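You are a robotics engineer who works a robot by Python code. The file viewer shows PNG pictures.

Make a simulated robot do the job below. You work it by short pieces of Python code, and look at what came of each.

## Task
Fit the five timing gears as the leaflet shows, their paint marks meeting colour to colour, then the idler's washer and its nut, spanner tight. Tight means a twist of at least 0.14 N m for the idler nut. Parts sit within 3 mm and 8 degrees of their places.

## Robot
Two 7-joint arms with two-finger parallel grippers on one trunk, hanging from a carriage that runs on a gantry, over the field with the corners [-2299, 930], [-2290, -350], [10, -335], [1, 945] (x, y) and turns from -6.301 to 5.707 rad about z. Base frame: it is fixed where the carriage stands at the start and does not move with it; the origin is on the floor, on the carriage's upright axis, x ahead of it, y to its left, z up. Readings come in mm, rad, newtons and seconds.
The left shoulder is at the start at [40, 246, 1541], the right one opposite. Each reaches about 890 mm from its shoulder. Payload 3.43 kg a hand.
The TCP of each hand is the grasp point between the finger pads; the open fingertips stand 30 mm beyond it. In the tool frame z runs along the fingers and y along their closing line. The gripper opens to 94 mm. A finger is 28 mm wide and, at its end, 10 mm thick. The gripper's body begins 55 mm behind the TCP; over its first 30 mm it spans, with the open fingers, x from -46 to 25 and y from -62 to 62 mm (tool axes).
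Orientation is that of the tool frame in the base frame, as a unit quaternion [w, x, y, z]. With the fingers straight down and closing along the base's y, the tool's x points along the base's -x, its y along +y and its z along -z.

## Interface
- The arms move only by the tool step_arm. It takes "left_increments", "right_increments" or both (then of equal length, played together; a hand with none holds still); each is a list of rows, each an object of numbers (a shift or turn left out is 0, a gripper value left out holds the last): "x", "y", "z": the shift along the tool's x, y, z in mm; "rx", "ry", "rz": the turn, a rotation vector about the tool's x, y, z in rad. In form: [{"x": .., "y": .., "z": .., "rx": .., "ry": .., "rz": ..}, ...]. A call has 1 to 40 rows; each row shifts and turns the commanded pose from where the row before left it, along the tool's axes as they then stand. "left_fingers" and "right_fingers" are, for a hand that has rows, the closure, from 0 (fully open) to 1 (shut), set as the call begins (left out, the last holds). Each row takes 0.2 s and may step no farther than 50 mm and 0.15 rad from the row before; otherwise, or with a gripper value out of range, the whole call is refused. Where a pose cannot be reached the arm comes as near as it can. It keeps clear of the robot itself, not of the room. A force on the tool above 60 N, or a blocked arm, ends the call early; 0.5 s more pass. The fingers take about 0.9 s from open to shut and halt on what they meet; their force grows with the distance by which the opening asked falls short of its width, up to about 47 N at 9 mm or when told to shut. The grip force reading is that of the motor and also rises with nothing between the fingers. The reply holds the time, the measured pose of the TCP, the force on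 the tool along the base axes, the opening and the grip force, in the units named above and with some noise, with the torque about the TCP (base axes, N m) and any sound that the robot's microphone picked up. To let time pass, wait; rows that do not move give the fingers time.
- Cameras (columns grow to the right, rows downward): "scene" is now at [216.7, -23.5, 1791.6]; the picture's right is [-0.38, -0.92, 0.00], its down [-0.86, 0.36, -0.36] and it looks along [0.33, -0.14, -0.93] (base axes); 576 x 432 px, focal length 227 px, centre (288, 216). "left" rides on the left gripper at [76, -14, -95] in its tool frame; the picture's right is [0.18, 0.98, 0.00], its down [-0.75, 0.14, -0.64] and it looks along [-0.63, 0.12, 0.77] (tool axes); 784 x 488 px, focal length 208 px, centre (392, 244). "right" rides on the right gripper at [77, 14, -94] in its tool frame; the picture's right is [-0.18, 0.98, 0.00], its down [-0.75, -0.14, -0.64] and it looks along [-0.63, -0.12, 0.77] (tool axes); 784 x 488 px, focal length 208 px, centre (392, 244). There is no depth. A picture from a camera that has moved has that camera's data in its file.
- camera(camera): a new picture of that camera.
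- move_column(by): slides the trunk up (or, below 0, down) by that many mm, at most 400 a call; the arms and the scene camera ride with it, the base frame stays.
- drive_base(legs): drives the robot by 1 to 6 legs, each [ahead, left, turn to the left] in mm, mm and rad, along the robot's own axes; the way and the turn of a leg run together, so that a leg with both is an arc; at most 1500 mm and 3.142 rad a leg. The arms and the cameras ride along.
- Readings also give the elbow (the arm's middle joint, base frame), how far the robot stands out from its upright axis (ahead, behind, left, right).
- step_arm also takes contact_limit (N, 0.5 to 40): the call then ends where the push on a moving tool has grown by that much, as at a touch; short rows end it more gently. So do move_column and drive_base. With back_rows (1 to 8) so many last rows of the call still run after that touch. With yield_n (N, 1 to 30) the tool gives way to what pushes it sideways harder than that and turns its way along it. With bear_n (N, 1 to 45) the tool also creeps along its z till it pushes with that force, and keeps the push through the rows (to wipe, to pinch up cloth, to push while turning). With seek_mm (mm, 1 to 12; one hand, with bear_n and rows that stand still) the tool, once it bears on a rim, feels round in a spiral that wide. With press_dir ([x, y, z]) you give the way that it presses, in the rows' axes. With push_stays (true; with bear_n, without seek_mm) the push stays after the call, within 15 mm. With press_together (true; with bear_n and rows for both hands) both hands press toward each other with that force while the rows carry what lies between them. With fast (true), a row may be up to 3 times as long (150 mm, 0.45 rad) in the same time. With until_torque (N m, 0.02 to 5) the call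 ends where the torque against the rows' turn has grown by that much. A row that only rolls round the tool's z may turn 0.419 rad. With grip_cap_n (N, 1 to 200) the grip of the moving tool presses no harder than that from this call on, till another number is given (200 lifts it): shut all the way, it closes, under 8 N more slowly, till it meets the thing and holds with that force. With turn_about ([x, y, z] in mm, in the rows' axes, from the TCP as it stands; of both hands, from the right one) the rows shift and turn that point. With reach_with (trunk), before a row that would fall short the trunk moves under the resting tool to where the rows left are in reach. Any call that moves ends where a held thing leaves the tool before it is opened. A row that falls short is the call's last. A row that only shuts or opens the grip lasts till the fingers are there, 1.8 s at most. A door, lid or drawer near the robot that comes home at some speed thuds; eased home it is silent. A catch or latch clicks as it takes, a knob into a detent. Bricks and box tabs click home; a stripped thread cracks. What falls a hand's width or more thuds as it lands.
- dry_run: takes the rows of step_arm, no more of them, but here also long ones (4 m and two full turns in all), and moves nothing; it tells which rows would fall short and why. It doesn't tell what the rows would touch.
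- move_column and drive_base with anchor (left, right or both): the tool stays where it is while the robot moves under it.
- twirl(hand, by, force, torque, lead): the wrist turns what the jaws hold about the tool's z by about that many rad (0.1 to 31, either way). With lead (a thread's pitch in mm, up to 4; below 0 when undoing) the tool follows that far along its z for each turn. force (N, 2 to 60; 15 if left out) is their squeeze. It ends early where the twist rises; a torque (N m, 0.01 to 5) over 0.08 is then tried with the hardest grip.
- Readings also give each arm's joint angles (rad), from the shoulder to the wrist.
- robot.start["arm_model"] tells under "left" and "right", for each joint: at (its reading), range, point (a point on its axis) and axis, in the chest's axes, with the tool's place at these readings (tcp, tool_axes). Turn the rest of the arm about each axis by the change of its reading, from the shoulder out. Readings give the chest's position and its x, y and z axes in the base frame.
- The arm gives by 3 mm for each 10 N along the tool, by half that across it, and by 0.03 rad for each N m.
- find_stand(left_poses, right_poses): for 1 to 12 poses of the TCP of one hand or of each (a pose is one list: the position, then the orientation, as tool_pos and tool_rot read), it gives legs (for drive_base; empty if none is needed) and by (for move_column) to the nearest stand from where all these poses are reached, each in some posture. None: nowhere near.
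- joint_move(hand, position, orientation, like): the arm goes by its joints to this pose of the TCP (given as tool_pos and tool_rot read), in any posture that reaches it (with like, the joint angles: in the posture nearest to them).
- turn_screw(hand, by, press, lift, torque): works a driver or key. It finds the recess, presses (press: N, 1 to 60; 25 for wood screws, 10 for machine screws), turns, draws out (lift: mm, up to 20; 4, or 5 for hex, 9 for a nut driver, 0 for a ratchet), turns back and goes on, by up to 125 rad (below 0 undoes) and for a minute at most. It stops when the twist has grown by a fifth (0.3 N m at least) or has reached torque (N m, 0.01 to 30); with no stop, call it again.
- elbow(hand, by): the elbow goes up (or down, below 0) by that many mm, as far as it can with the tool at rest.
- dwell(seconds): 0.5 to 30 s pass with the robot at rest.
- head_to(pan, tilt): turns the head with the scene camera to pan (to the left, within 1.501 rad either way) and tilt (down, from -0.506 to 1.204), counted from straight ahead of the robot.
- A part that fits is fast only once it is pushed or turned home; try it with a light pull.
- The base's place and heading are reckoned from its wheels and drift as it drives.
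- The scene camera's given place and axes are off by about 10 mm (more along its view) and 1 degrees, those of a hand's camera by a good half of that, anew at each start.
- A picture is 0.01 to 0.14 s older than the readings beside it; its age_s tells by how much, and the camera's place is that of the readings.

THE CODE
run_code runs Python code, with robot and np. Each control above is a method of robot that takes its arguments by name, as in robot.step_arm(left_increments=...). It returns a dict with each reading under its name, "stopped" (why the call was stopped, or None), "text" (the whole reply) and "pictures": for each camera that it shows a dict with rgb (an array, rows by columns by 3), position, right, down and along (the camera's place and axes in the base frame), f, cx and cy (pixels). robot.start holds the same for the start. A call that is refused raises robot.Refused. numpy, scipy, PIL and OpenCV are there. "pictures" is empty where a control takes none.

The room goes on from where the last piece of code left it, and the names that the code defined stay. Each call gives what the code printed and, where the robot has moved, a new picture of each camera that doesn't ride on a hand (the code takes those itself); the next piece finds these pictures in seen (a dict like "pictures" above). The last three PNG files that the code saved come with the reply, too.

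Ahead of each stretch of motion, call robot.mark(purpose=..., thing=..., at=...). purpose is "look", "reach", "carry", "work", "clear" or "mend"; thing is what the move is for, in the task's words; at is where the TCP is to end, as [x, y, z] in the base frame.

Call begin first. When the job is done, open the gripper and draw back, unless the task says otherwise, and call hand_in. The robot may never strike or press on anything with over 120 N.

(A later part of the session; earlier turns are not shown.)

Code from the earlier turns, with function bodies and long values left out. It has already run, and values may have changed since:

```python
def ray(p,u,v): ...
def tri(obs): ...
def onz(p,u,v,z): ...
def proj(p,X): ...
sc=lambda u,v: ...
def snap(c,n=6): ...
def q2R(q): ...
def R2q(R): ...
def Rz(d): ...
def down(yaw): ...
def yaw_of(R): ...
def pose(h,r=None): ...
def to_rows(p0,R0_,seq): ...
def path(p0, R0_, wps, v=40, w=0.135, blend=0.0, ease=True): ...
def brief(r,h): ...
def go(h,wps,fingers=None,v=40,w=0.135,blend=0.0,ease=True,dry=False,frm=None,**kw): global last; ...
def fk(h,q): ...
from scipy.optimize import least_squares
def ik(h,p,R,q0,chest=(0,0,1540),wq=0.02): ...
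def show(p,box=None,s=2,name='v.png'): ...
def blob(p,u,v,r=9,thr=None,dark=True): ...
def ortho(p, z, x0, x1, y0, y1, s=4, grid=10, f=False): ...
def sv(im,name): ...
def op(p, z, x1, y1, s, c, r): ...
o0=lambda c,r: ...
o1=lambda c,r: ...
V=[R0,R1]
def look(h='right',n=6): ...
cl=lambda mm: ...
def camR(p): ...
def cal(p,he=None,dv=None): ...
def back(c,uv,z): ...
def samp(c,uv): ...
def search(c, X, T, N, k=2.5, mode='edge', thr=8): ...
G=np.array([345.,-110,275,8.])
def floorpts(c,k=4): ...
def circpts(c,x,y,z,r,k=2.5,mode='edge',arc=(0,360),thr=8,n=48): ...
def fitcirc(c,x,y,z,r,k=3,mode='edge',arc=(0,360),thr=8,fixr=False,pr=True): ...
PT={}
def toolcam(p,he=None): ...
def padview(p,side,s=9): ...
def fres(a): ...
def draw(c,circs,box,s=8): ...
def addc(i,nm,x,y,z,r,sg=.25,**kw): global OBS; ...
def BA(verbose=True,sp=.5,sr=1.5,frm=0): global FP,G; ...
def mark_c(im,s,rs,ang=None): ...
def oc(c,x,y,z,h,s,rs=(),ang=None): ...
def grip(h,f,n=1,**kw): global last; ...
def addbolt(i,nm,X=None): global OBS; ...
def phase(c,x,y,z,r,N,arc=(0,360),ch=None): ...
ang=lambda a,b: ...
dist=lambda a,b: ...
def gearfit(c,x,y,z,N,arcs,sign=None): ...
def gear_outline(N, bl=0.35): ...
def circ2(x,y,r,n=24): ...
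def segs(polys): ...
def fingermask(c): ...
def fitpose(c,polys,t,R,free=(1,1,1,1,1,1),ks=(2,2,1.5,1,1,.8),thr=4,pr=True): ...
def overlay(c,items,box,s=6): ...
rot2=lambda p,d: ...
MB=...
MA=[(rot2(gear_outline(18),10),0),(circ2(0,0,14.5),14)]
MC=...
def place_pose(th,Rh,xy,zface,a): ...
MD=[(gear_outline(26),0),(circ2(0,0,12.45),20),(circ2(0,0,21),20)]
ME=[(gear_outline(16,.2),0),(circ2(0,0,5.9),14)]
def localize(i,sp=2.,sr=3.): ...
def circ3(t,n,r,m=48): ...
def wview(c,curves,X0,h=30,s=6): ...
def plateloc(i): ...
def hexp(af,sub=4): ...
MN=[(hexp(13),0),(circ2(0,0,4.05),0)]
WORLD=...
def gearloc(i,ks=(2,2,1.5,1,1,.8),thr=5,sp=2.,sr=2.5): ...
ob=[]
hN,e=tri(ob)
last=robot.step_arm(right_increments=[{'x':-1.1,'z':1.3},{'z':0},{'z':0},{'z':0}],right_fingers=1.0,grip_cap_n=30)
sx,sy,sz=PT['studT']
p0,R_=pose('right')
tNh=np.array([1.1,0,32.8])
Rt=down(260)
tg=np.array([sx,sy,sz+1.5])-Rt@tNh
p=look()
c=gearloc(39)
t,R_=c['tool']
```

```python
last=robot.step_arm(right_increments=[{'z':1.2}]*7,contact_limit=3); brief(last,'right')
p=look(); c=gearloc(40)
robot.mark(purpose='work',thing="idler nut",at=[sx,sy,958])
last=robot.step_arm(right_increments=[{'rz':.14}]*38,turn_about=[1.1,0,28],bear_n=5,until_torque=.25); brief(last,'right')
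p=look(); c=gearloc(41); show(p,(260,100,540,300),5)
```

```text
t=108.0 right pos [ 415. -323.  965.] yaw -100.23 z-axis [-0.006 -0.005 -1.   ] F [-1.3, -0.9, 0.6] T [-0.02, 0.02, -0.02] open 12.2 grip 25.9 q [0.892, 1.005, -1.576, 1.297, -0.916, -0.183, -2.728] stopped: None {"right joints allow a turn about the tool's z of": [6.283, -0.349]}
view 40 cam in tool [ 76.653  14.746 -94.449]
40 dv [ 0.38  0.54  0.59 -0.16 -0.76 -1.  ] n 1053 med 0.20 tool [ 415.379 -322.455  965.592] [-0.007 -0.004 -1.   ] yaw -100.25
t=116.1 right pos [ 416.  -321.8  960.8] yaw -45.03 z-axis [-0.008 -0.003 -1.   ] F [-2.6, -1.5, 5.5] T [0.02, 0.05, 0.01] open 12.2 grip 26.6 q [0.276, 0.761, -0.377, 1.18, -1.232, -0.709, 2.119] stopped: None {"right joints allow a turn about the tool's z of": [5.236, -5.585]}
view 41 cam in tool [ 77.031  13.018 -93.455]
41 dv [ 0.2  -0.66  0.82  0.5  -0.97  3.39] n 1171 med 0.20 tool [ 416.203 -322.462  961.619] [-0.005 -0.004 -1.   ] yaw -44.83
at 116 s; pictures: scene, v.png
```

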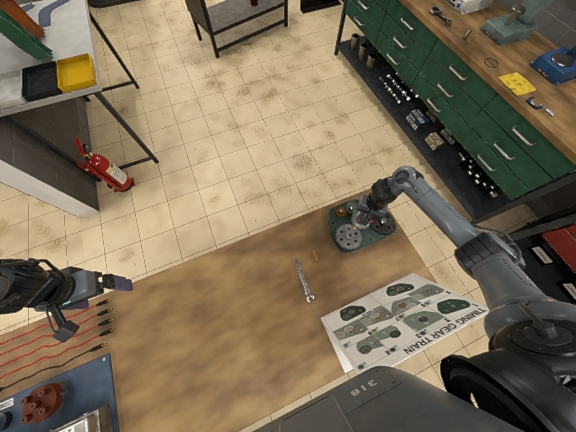

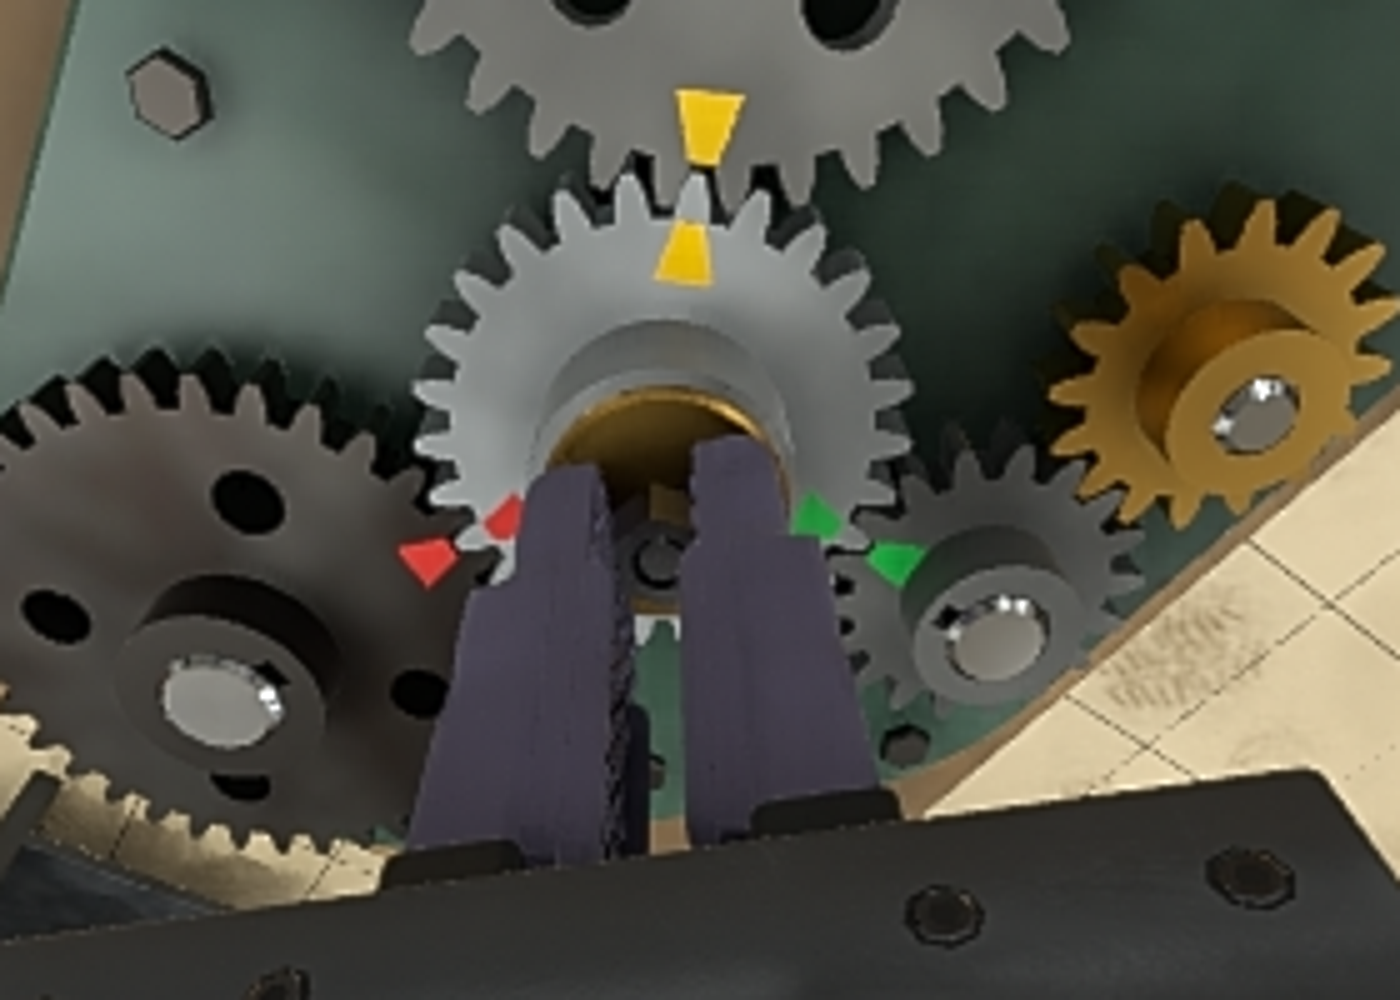

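```python
t,R_=cal(V[41])['tool']; d=R_.T@(np.array([sx,sy,t[2]-28])-(t+R_[:,2]*28)); print(d)
last=robot.step_arm(right_increments=[{'z':0}],right_fingers=cl(23)); brief(last,'right')
p=look(); c=gearloc(42); t,R_=c['tool']; d=R_.T@(np.array([sx,sy,961.6-28])-(t+R_[:,2]*28)); print(d)
last=robot.step_arm(right_increments=[dict(x=d[0],y=d[1],z=d[2],rz=-.14)]+[{'rz':-(np.radians(300)-.14)/13}]*13); brief(last,'right')
p=look(); c=gearloc(43); show(p,(260,100,540,300),5)
```

```text
[ 1.425 -0.137  0.002]
t=117.8 right pos [ 416.  -321.4  960.8] yaw -45.43 z-axis [-0.007 -0.006 -1.   ] F [-1.0, -0.6, 0.5] T [0.0, 0.01, 0.01] open 23.2 grip 0.0 q [0.274, 0.761, -0.375, 1.182, -1.234, -0.712, 2.126] stopped: None {'left_mean force': [0.29, -0.29, -0.15], 'right_mean force': [-0.34, -0.65, 0.12], "right joints allow a turn about the tool's z of": [5.236, -5.585]}
view 42 cam in tool [ 76.45   11.666 -93.862]
42 dv [ 0.25 -0.6   0.82  0.71  0.54 -0.93] n 1117 med 0.20 tool [ 416.249 -322.002  961.615] [-0.006 -0.005 -1.   ] yaw -45.43
[ 1.132 -0.467  0.02 ]
t=121.0 right pos [ 415.1 -321.6  958.3] yaw -104.63 z-axis [-0.002 -0.007 -1.   ] F [-0.7, 0.1, -0.4] T [-0.02, -0.01, 0.01] open 23.2 grip 0.0 q [0.848, 0.993, -1.52, 1.279, -0.918, -0.204, -2.676] stopped: None {"right joints allow a turn about the tool's z of": [6.283, -0.349]}
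view 43 cam in tool [ 77.597  14.758 -95.068]
43 dv [ 0.39  0.86  1.12  0.82 -0.87  0.89] n 1022 med 0.20 tool [ 415.488 -320.744  959.418] [-0.002 -0.006 -1.   ] yaw -104.61
at 121 s; pictures: scene, v.png
```

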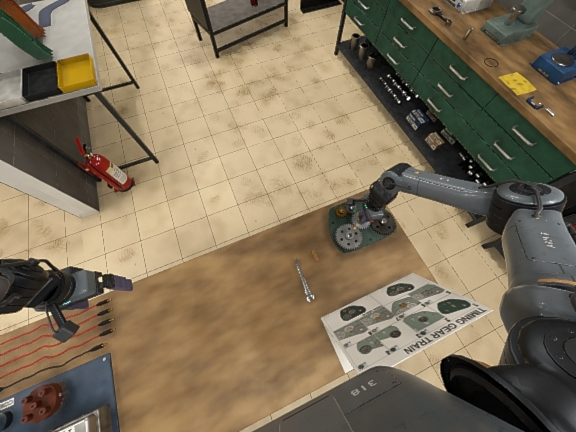

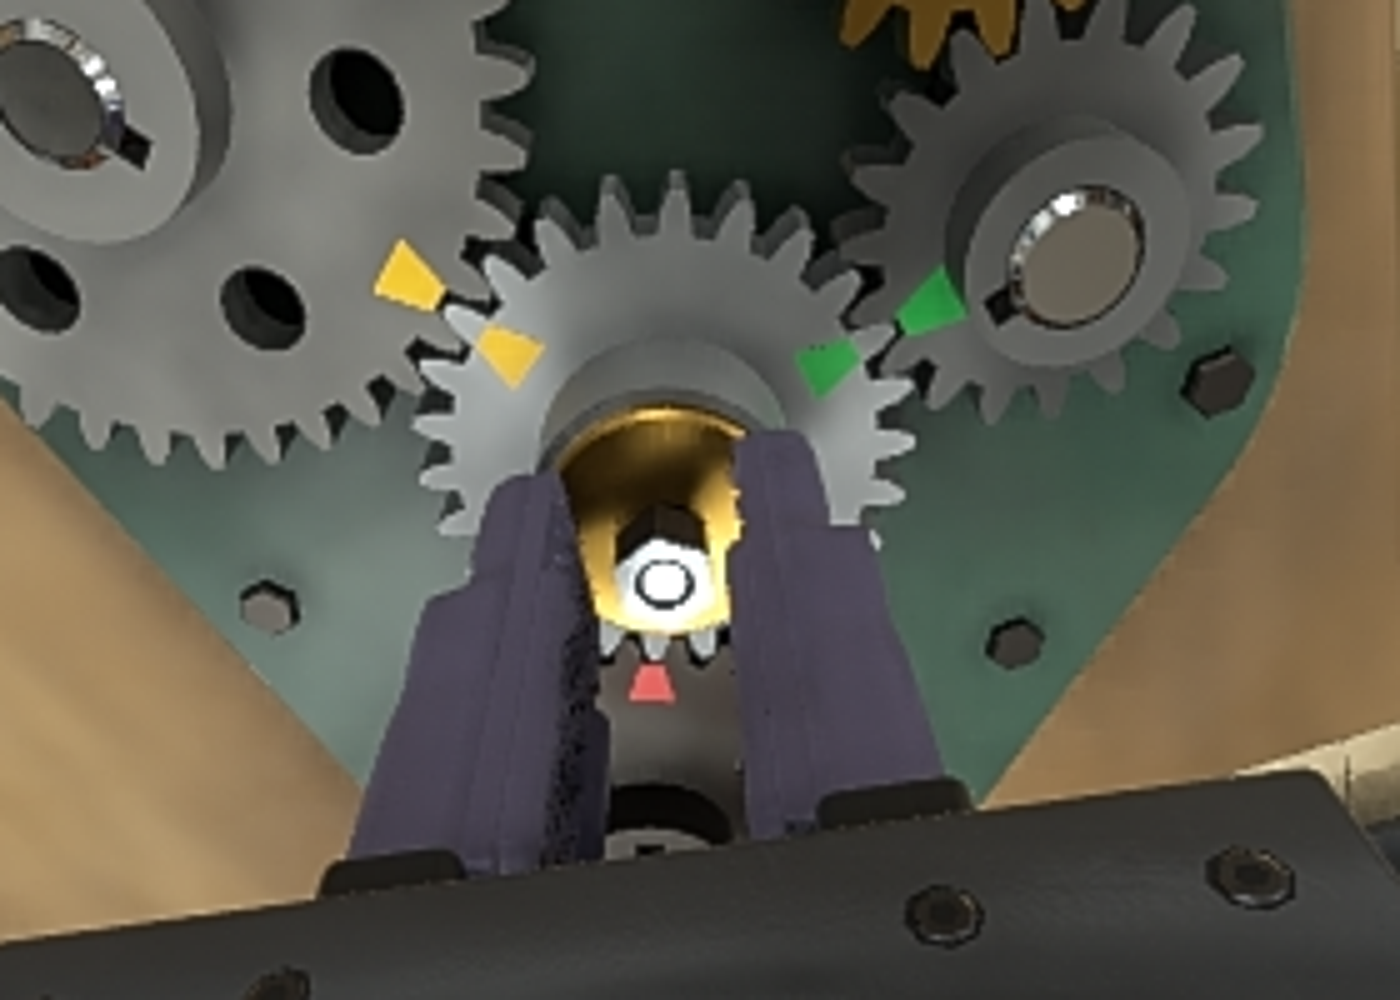

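```python
t,R_=c['tool']
fitpose(c,MN[:1],[sx,sy,938.3],Rz(75),free=(0,0,1,0,0,1))
go('right',[([sx+.1,sy+.3,962.3],R_)],v=4,frm=(t,R_))
last=robot.twirl(hand='right',by=31,force=12,torque=.06,lead=1.25); brief(last,'right'); print(last['text'][-500:])
p=look(); c=gearloc(len(V)-1); show(p,(260,100,540,300),5)
```

```text
pose [ 414.96 -321.67  939.4 ] axis [0. 0. 1.] ang 77.30 n 19 med 0.25
t=121.4 right pos [ 415.6 -322.4  962.6] yaw -104.86 z-axis [-0.002 -0.007 -1.   ] F [-0.7, -0.4, -0.1] T [0.02, 0.01, 0.01] open 23.2 grip 0.1 q [0.85, 1.002, -1.517, 1.288, -0.925, -0.206, -2.669] stopped: None {"right joints allow a turn about the tool's z of": [6.283, -0.349]}
t=168.0 right pos [ 414.1 -321.8  960. ] yaw 75.46 z-axis [-0.001 -0.016 -1.   ] F [0.1, -1.0, -0.1] T [0.01, 0.0, -0.01] open 21.3 grip 0.1 q [0.44, 0.902, -0.801, 1.223, -1.117, -0.489, 0.204] stopped: the twist at the wrist rose to the torque asked for {'left_mean force': [-0.12, -0.05, 0.0], 'right_mean force': [-0.06, 0.22, 0.4], 'fingers rolled': 19.827, 'strokes': 8}
g: 21.3
right_grip_force: 0.1
right_joint angles: [0.44, 0.902, -0.801, 1.223, -1.117, -0.489, 0.204]
right_elbow: [156.8, -371.0, 1343.1]
trunk travel left (down, up): [-692.0, 89.0]
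robot x, y, heading: [0.2, 128.6, -0.001]
stands out: [474.0, 94.0, 581.0, 578.0]
chest position: [0.0, 128.0, 1539.4]
chest axes: [[1.0, 0.0025, 0.0], [-0.0025, 1.0, 0.0], [0.0, 0.0, 1.0]]
head pan, tilt: [-0.393, 1.201]
fingers rolled: 19.827
strokes: 8
stopped: the twist at the wrist rose to the torque asked for
view 44 cam in tool [ 76.114  14.817 -92.701]
44 dv [ 1.06  0.52 -1.33  1.3   1.41  0.28] n 758 med 0.20 tool [ 415.164 -321.278  958.67 ] [-0.001 -0.016 -1.   ] yaw 75.43
at 168 s; pictures: scene, v.png
```

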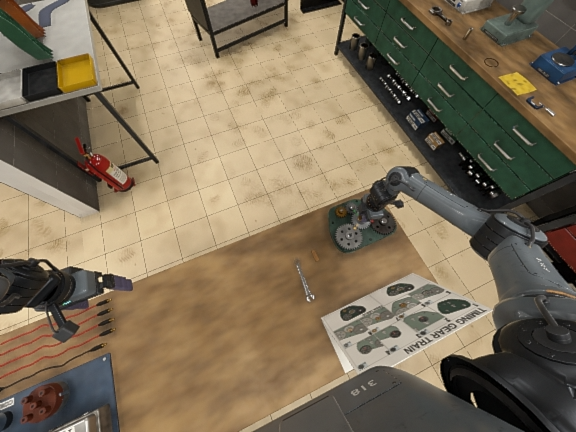

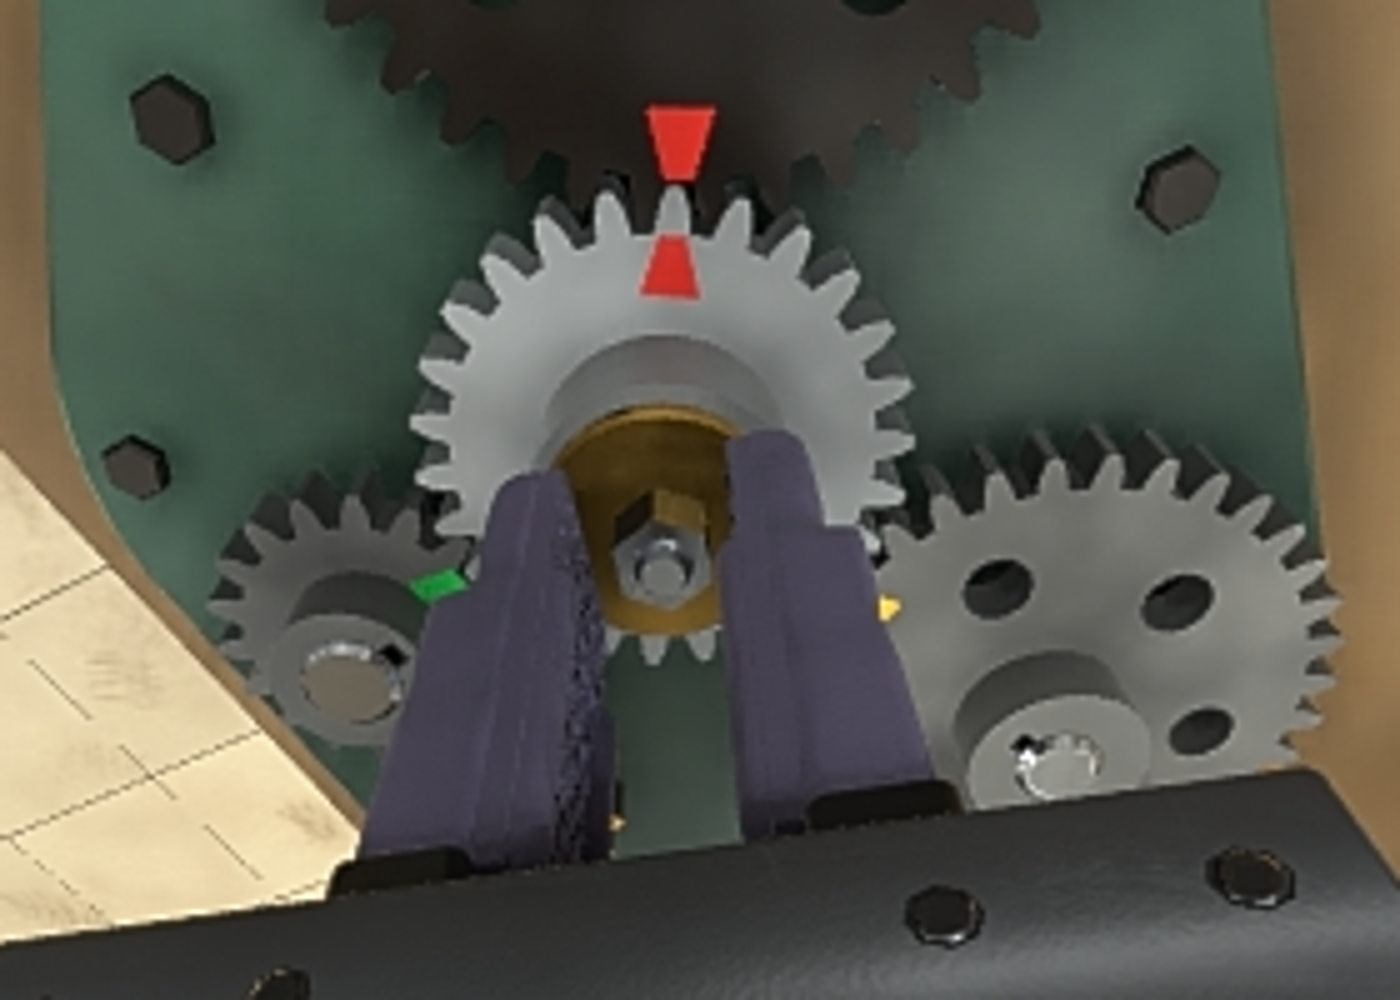

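```python
c=cal(V[44]); k=fitcirc(c,sx,sy,938.3,3,k=1.2)
tn,Rn=fitpose(c,MN[:1],[sx,sy,935],Rz(75),free=(0,0,1,0,0,1),thr=2)
def ov2(c,items,box,s):
    c=dict(c); a=c['rgbf']; return overlay(c,items,box,s)
it=[([(hexp(13),0),(hexp(13),-9.5)],tn,Rn),([(circ2(0,0,3),0)],np.array([sx,sy,938.3]),Rn)]
sv(np.hstack([ov2(c,[],(368,175,418,232),15),ov2(c,it,(368,175,418,232),15)]),'o.png')
# side view of the washer from earlier picture
for i in (35,36):
    ci=cal(V[i]); u,v=proj(ci,[sx,sy,925]); box=(int(u-45),int(v-35),int(u+45),int(v+35))
    sv(ov2(ci,[([(circ2(0,0,18),924.5),(circ2(0,0,4),924.5),(circ2(0,0,3),938.3)],np.array([sx,sy,0]),np.eye(3))],box,12),'a.png')
```

```text
circle z=938.3 [ 415.17 -321.76    2.98] n 47 med 0.12
pose [ 414.96 -321.67  935.47] axis [0. 0. 1.] ang 76.69 n 24 med 0.20
at 168 s; pictures: o.png, a.png
```

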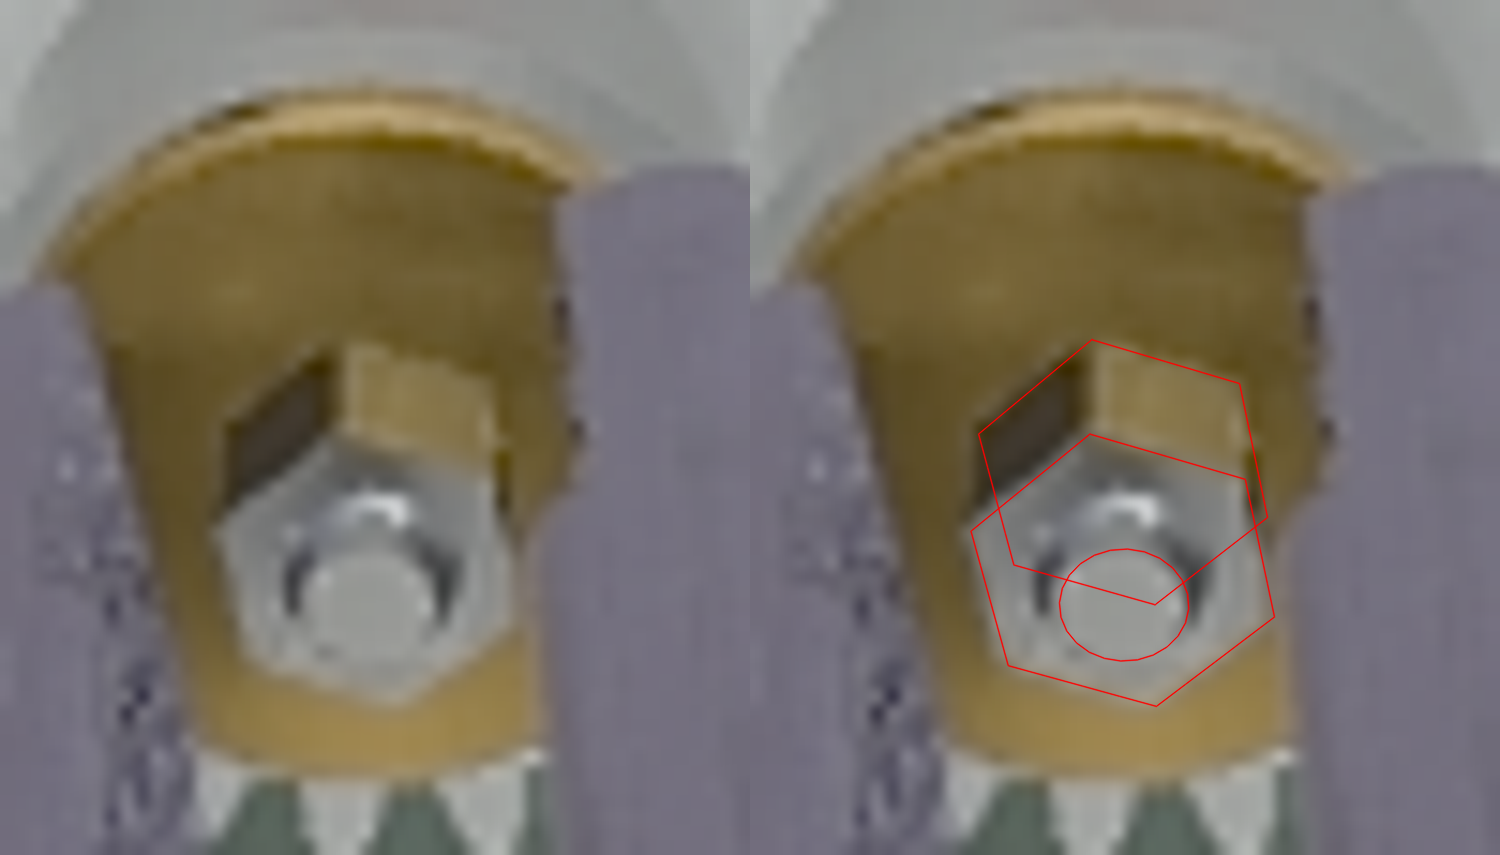

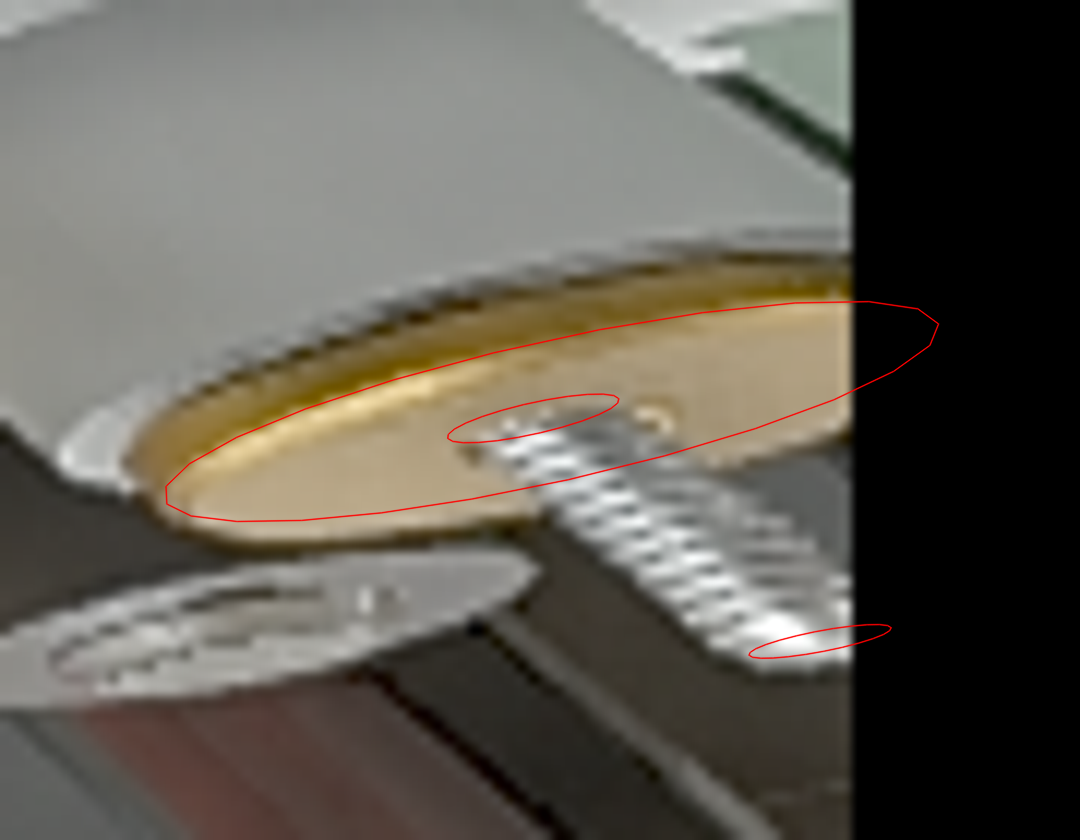

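```python
sv(np.hstack([ortho(cal(V[i]),865,185,385,-25,35,5.5,10) for i in (14,15,27,28)]),'o.png')
ims=[]
for i in (28,35,23):
    ci=cal(V[i]); u,v=proj(ci,[365,2,866]); box=(int(u-22),int(v-22),int(u-22)+44,int(v-22)+44); ims.append(overlay(ci,[],box,11))
sv(np.hstack(ims),'a.png')
show(V[15],(190,0,400,140),7,'b.png')
```

```text
at 168 s; pictures: o.png, a.png, b.png
```

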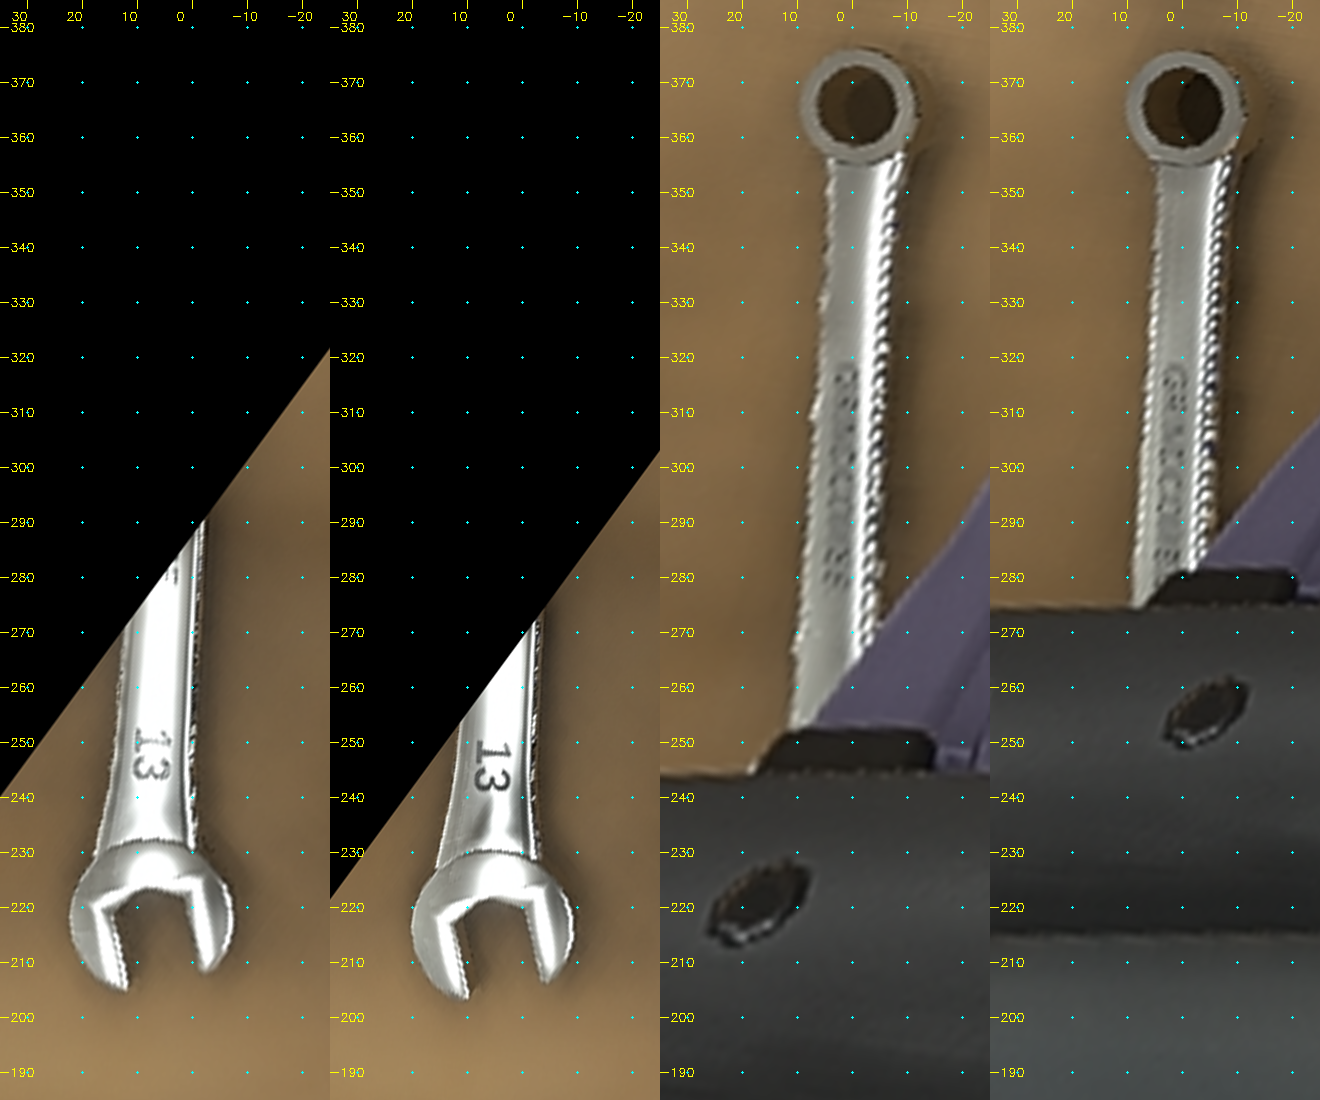

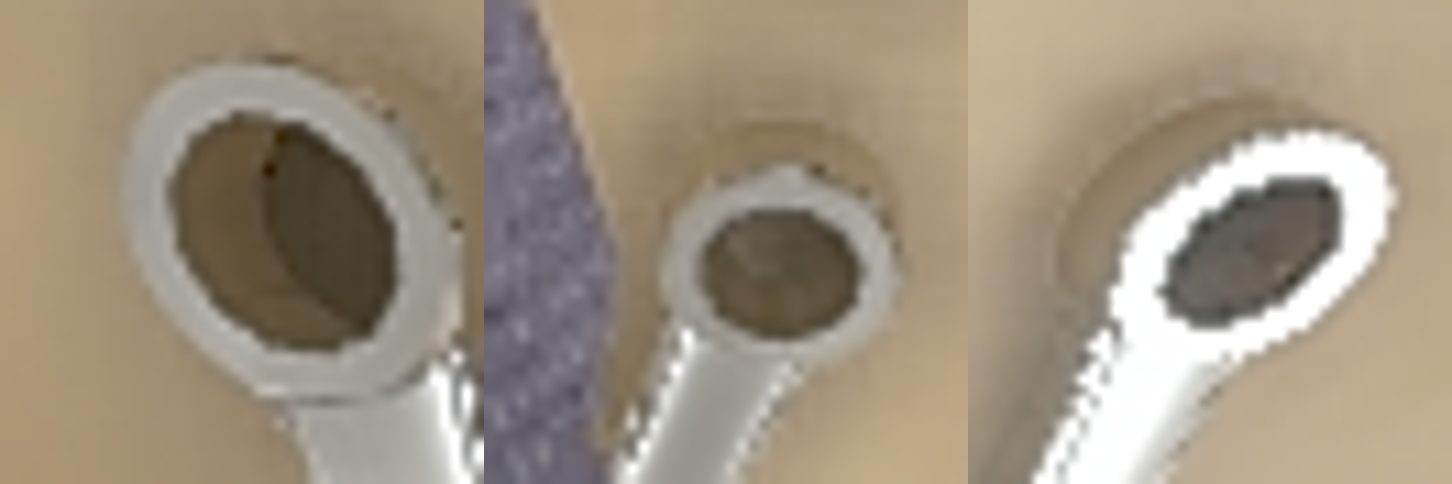

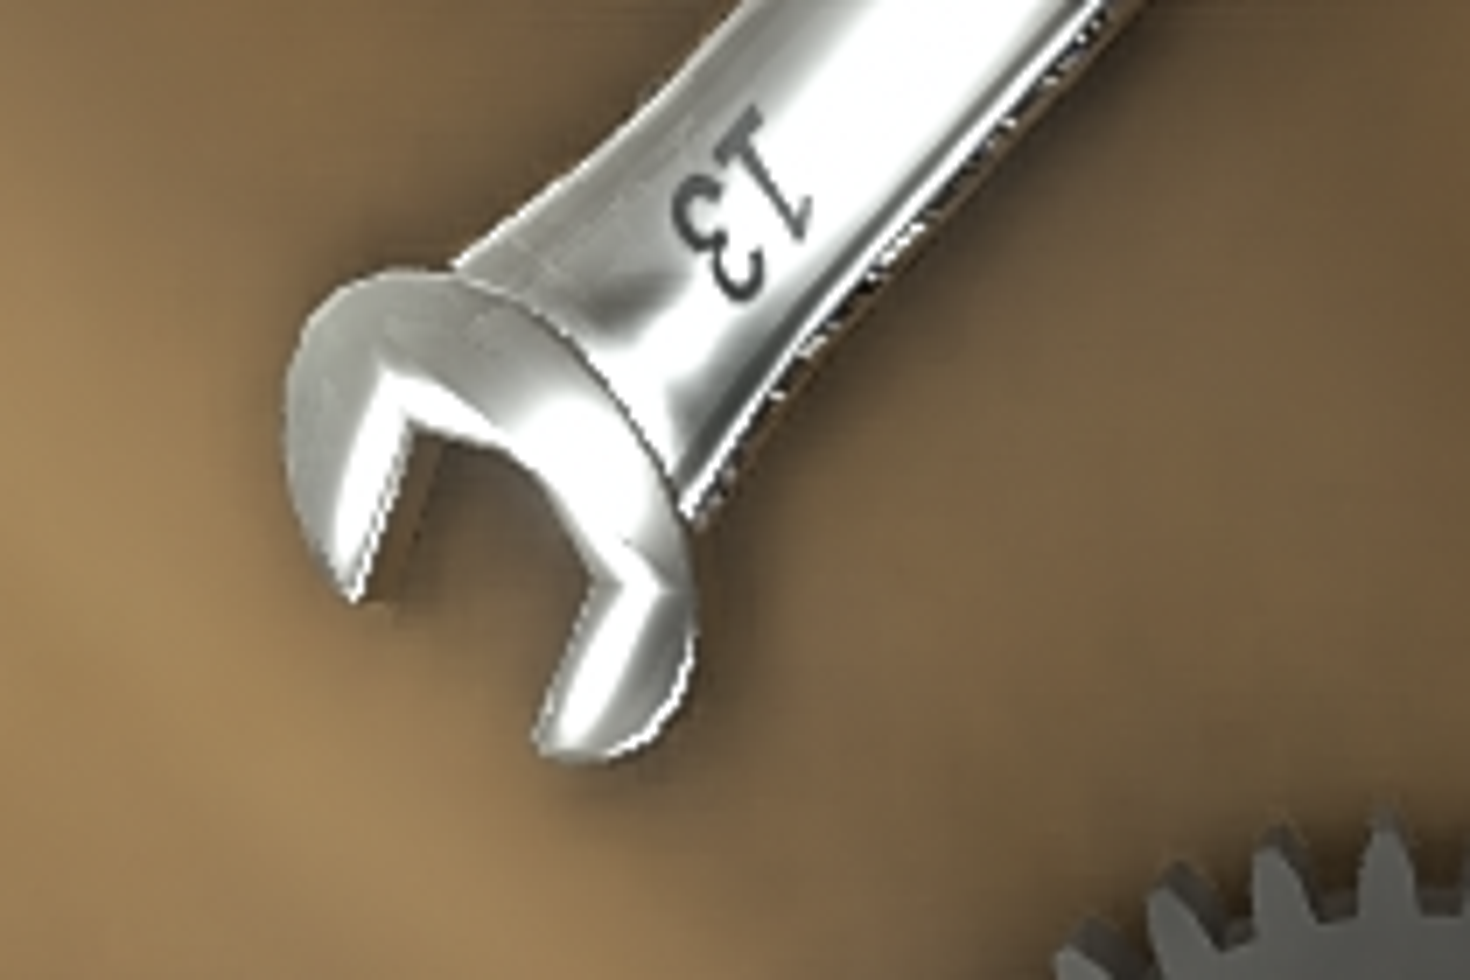

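```python
p0,R_=pose('right')
wps=[(p0+[0,0,35],down(74)),([350,-170,990],down(38)),([274,-5,955],down(0)),([272,3.5,925],down(-2.6))]
r=go('right',wps,v=34,blend=.7,dry=True)
assert 'fall short' not in r['text']
robot.mark(purpose='reach',thing="spanner",at=[272,3.5,890])
go('right',wps,v=34,blend=.7,fingers=cl(32))
p=look(); show(p); print(last['right_elbow']); c=gearloc(45)
sv(ortho(c,864,185,345,-25,35,7,10),'o.png')
u,v=proj(c,[sx,sy,927]); print(u,v)
```

```text
14 every row is in reach
t=171.5 right pos [276.    2.8 923.9] yaw -2.75 z-axis [ 0.002 -0.    -1.   ] F [0.0, 0.5, -0.6] T [-0.03, 0.0, 0.01] open 31.6 grip 0.1 q [0.185, 0.487, -0.934, 1.63, -1.108, -1.082, 2.059] stopped: None {"right joints allow a turn about the tool's z of": [3.491, -6.109]}
view 45 cam in tool [ 78.52   14.946 -93.856]
[114.3, -256.1, 1235.8]
45 dv [-1.21 -0.11 -0.05 -0.42 -0.02  2.12] n 966 med 0.19 tool [274.786   2.691 923.853] [ 0.003 -0.002 -1.   ] yaw -2.62
168.525344184098 369.5497017296907
at 171 s; pictures: scene, v.png, o.png
```

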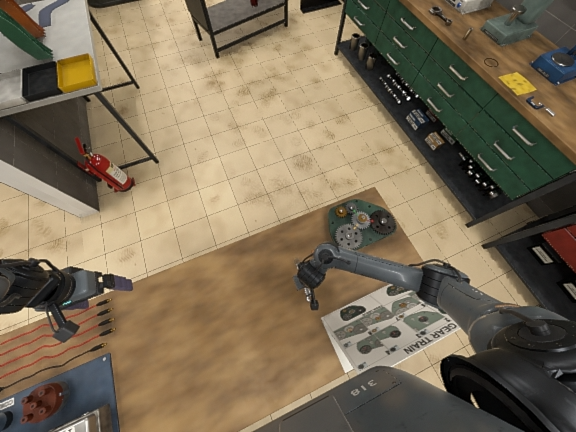

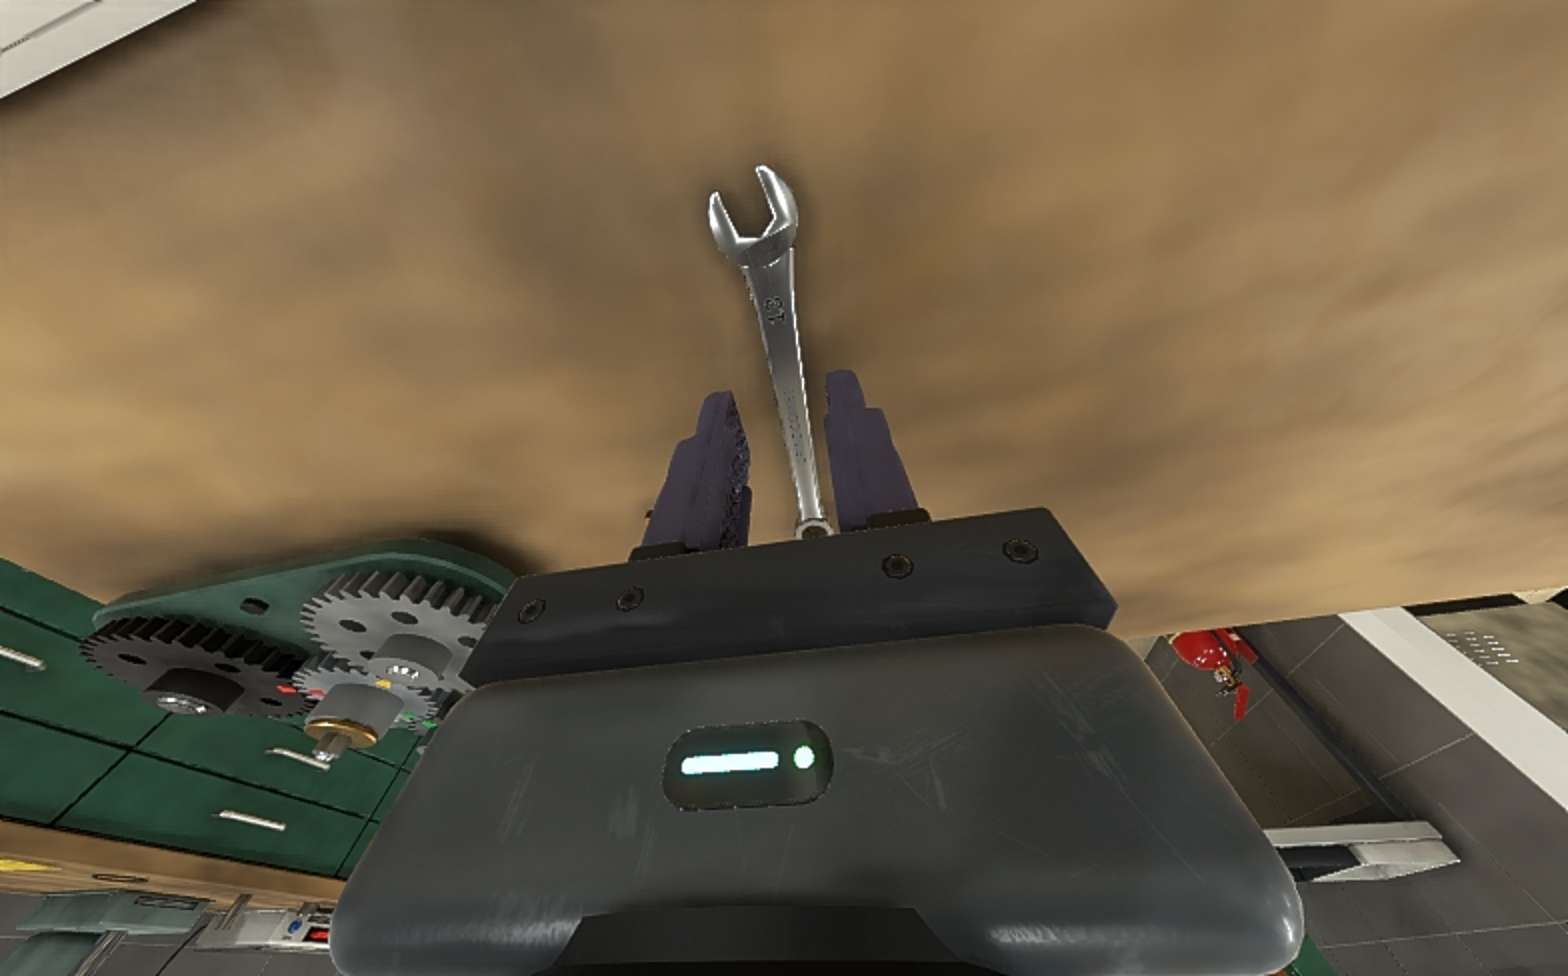

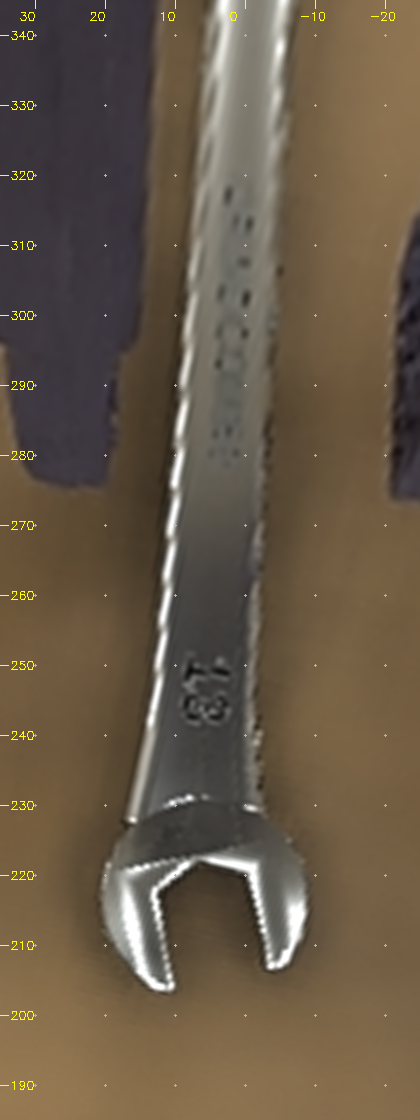

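```python
go('right',[([274.5,3.3,899],down(-2.6)),([274.5,3.3,886],down(-2.6))],v=3.5,frm=cal(V[45])['tool'],contact_limit=3)
assert last['right_tool_pos'][2]<893
grip('right',1.0,grip_cap_n=200)
p=look(); c=gearloc(46); show(p,(260,20,540,300),4); SP0=c['tool']
u,v=proj(c,[sx,sy,927]); sv(overlay(c,[],(int(u-30),int(v-25),int(u-30)+60,int(v-25)+50),14),'a.png')
```

```text
t=174.5 right pos [273.3   4.9 890.7] yaw -2.75 z-axis [ 0.002 -0.    -1.   ] F [0.5, 0.9, -0.2] T [0.02, -0.01, 0.04] open 31.6 grip 0.1 q [0.202, 0.483, -1.019, 1.532, -0.911, -1.028, 1.922] stopped: stopped in row 13 (right hand): the force on the tool changed by as much as was asked; the commanded pose now lies on the row's line, as far along as the tool got {"right joints allow a turn about the tool's z of": [3.316, -5.934], 'stopped in row 13 (right hand)': "the force on the tool changed by as much as was asked; the commanded pose now lies on the row's line, as far along as the tool got"}
t=175.3 right pos [273.4   4.6 890.8] yaw -2.75 z-axis [ 0.002 -0.    -1.   ] F [0.0, -0.6, 0.4] T [-0.02, 0.03, -0.01] open 13.2 grip 47.4 q [0.202, 0.483, -1.019, 1.532, -0.909, -1.028, 1.922] stopped: None {'left_mean force': [-0.05, 0.13, -0.19], 'right_mean force': [0.11, 0.02, 0.61], "right joints allow a turn about the tool's z of": [3.316, -5.934]}
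view 46 cam in tool [ 77.217  14.908 -93.454]
46 dv [-0.36  0.31  0.04 -0.41 -2.03  0.82] n 958 med 0.20 tool [273.043   4.908 890.842] [ 0.002 -0.001 -1.   ] yaw -2.60
at 175 s; pictures: scene, v.png, a.png
```

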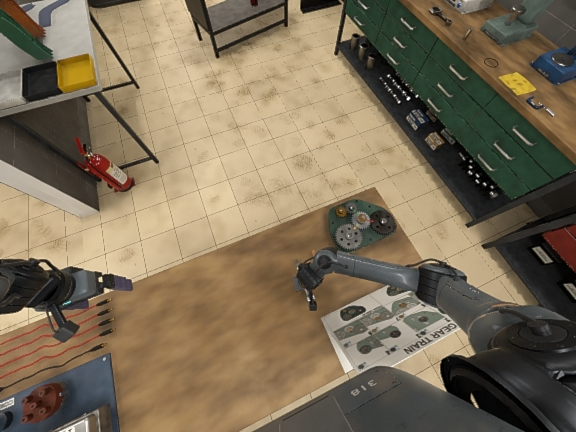

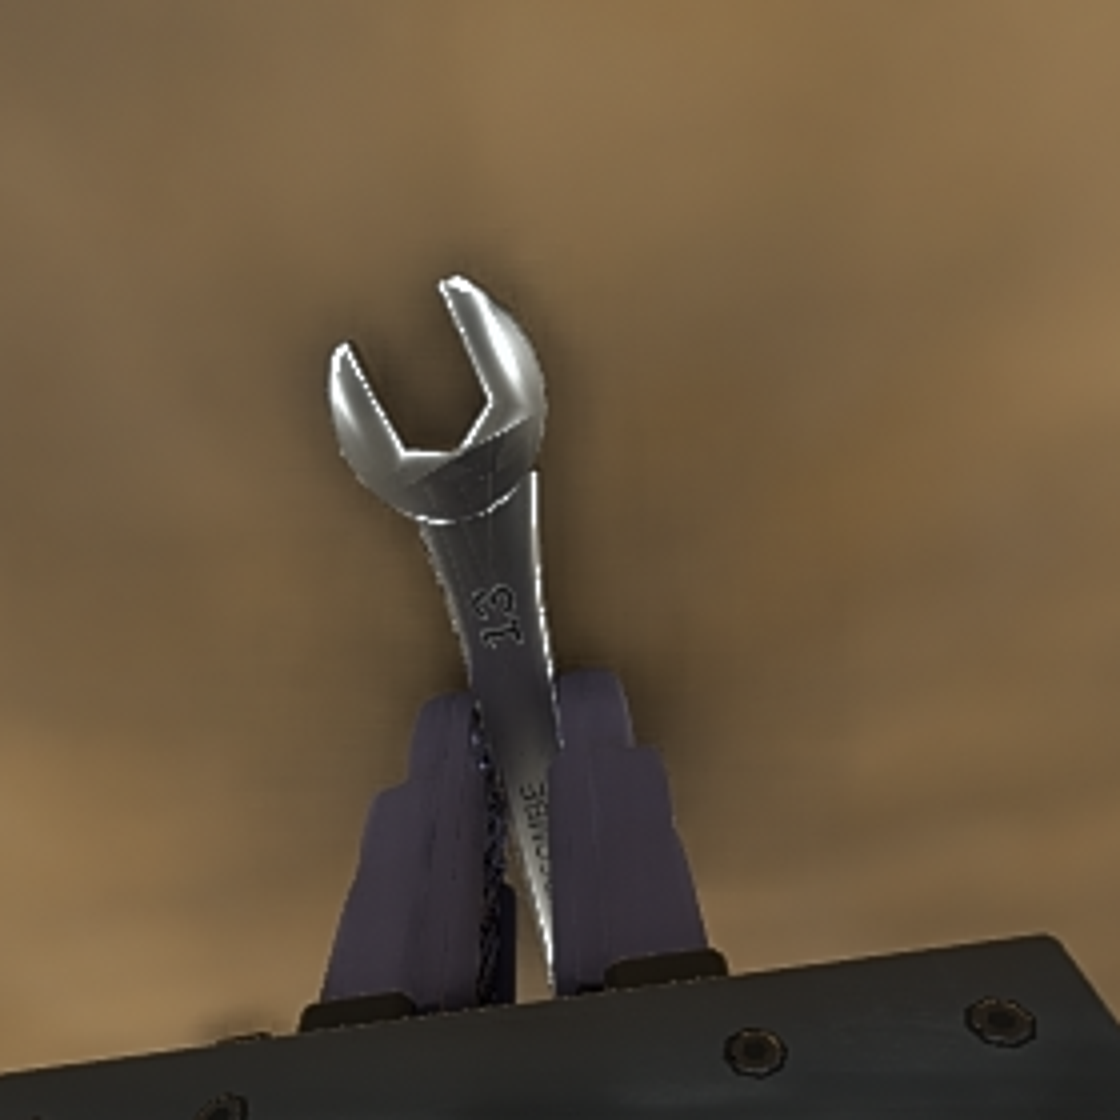

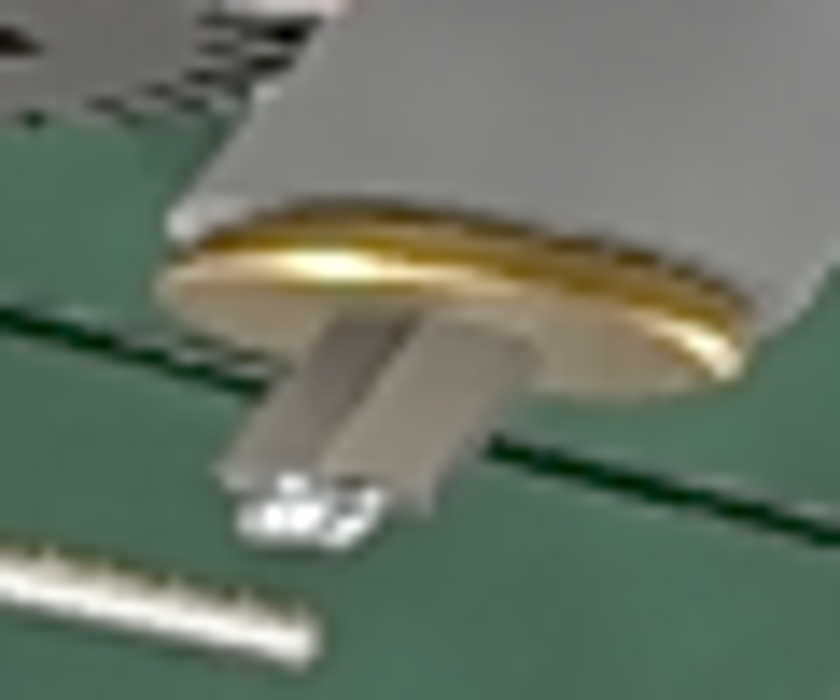

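```python
def jawfit(p,J,a,z=25.,pr=True):
    tc=toolcam(p); J=np.array(J,float); wd=13.6
    for k in (3,2,1.5):
        e=np.array([np.cos(a),np.sin(a),0]); n=np.array([-e[1],e[0],0]); J3=np.r_[J,z]; S=[]
        for sd in (-1,1):
            X=np.array([J3+e*s+n*sd*wd/2 for s in np.linspace(-2.5,8.5,16)])
            uv,_=search(tc,X,np.tile(e,(16,1)),np.tile(n*sd,(16,1)),k,'edge',6); S.append(back(tc,uv,z)-J3)
        A=np.vstack([np.c_[np.ones(len(s)),s@e,np.full(len(s),sd/2)] for s,sd in zip(S,(-1,1))]); b=np.concatenate([s@n for s in S])
        x=least_squares(lambda x:A@x-b,[0,0,wd],loss='soft_l1',f_scale=.1).x; J=J+n[:2]*x[0]; a+=x[1]; wd=x[2]
    if pr: print('jaw',J,'dir %.2f'%np.degrees(a),'width %.2f'%wd)
    return J,a
tc=toolcam(V[46]); px=lambda u,v:back(tc,[260+u/4,20+v/4],25)[0]
pts=np.array([px(346,343),px(403,452),px(439,285),px(489,402),px(456,451)]); print(pts)
e=pts[0]-pts[1]+pts[2]-pts[3]; e/=np.linalg.norm(e)
J,aJ=jawfit(V[46],((pts[1]+pts[3])/2+e*4.5)[:2],np.arctan2(e[1],e[0]))
def span_pose(dirdeg,backoff,z):
    Rt=down(dirdeg-180+np.degrees(aJ)); d=np.array([np.cos(np.radians(dirdeg)),np.sin(np.radians(dirdeg)),0])
    return np.array([sx,sy,z])-d*backoff-Rt@np.r_[J,0],Rt
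pt,Rt=span_pose(196.7,23,962); print(pt,yaw_of(Rt))
p0,R_=pose('right')
wps=[(p0+[0,0,55],R_),([350,-110,995],R_),(pt+[-10,18,32],Rt),(pt,Rt)]
r=go('right',wps,v=32,blend=.6,dry=True)
assert 'fall short' not in r['text']
robot.mark(purpose='carry',thing="spanner",at=span_pose(196.7,0,959)[0].tolist())
go('right',wps,v=32,blend=.6)
p=look(); c=gearloc(47); show(p,(260,0,540,280),4); J,aJ=jawfit(p,J,aJ)
```

```text
[[ 66.891 -11.585  25.   ]
 [ 53.246  -7.949  25.   ]
 [ 70.479   1.788  25.   ]
 [ 56.886   5.13   25.   ]
 [ 51.966  -0.676  25.   ]]
jaw [59.445 -2.446] dir -14.92 width 13.64
[ 496.331 -310.768  962.   ] 1.781162316912189
17 every row is in reach
t=179.2 right pos [ 496.2 -310.2  959.7] yaw 1.49 z-axis [ 0.    -0.002 -1.   ] F [0.1, -0.1, -0.4] T [-0.02, 0.03, -0.03] open 13.2 grip 46.9 q [0.749, 0.714, -1.014, 0.827, -1.114, -0.386, 1.393] stopped: None {"right joints allow a turn about the tool's z of": [5.934, -5.236]}
view 47 cam in tool [ 76.788  12.911 -94.824]
47 dv [ 0.87 -0.46  0.5   1.2   1.3  -0.38] n 813 med 0.20 tool [ 497.067 -310.664  960.202] [-0.    -0.001 -1.   ] yaw 1.66
jaw [59.515 -2.187] dir -15.71 width 13.61
at 179 s; pictures: scene, v.png
```

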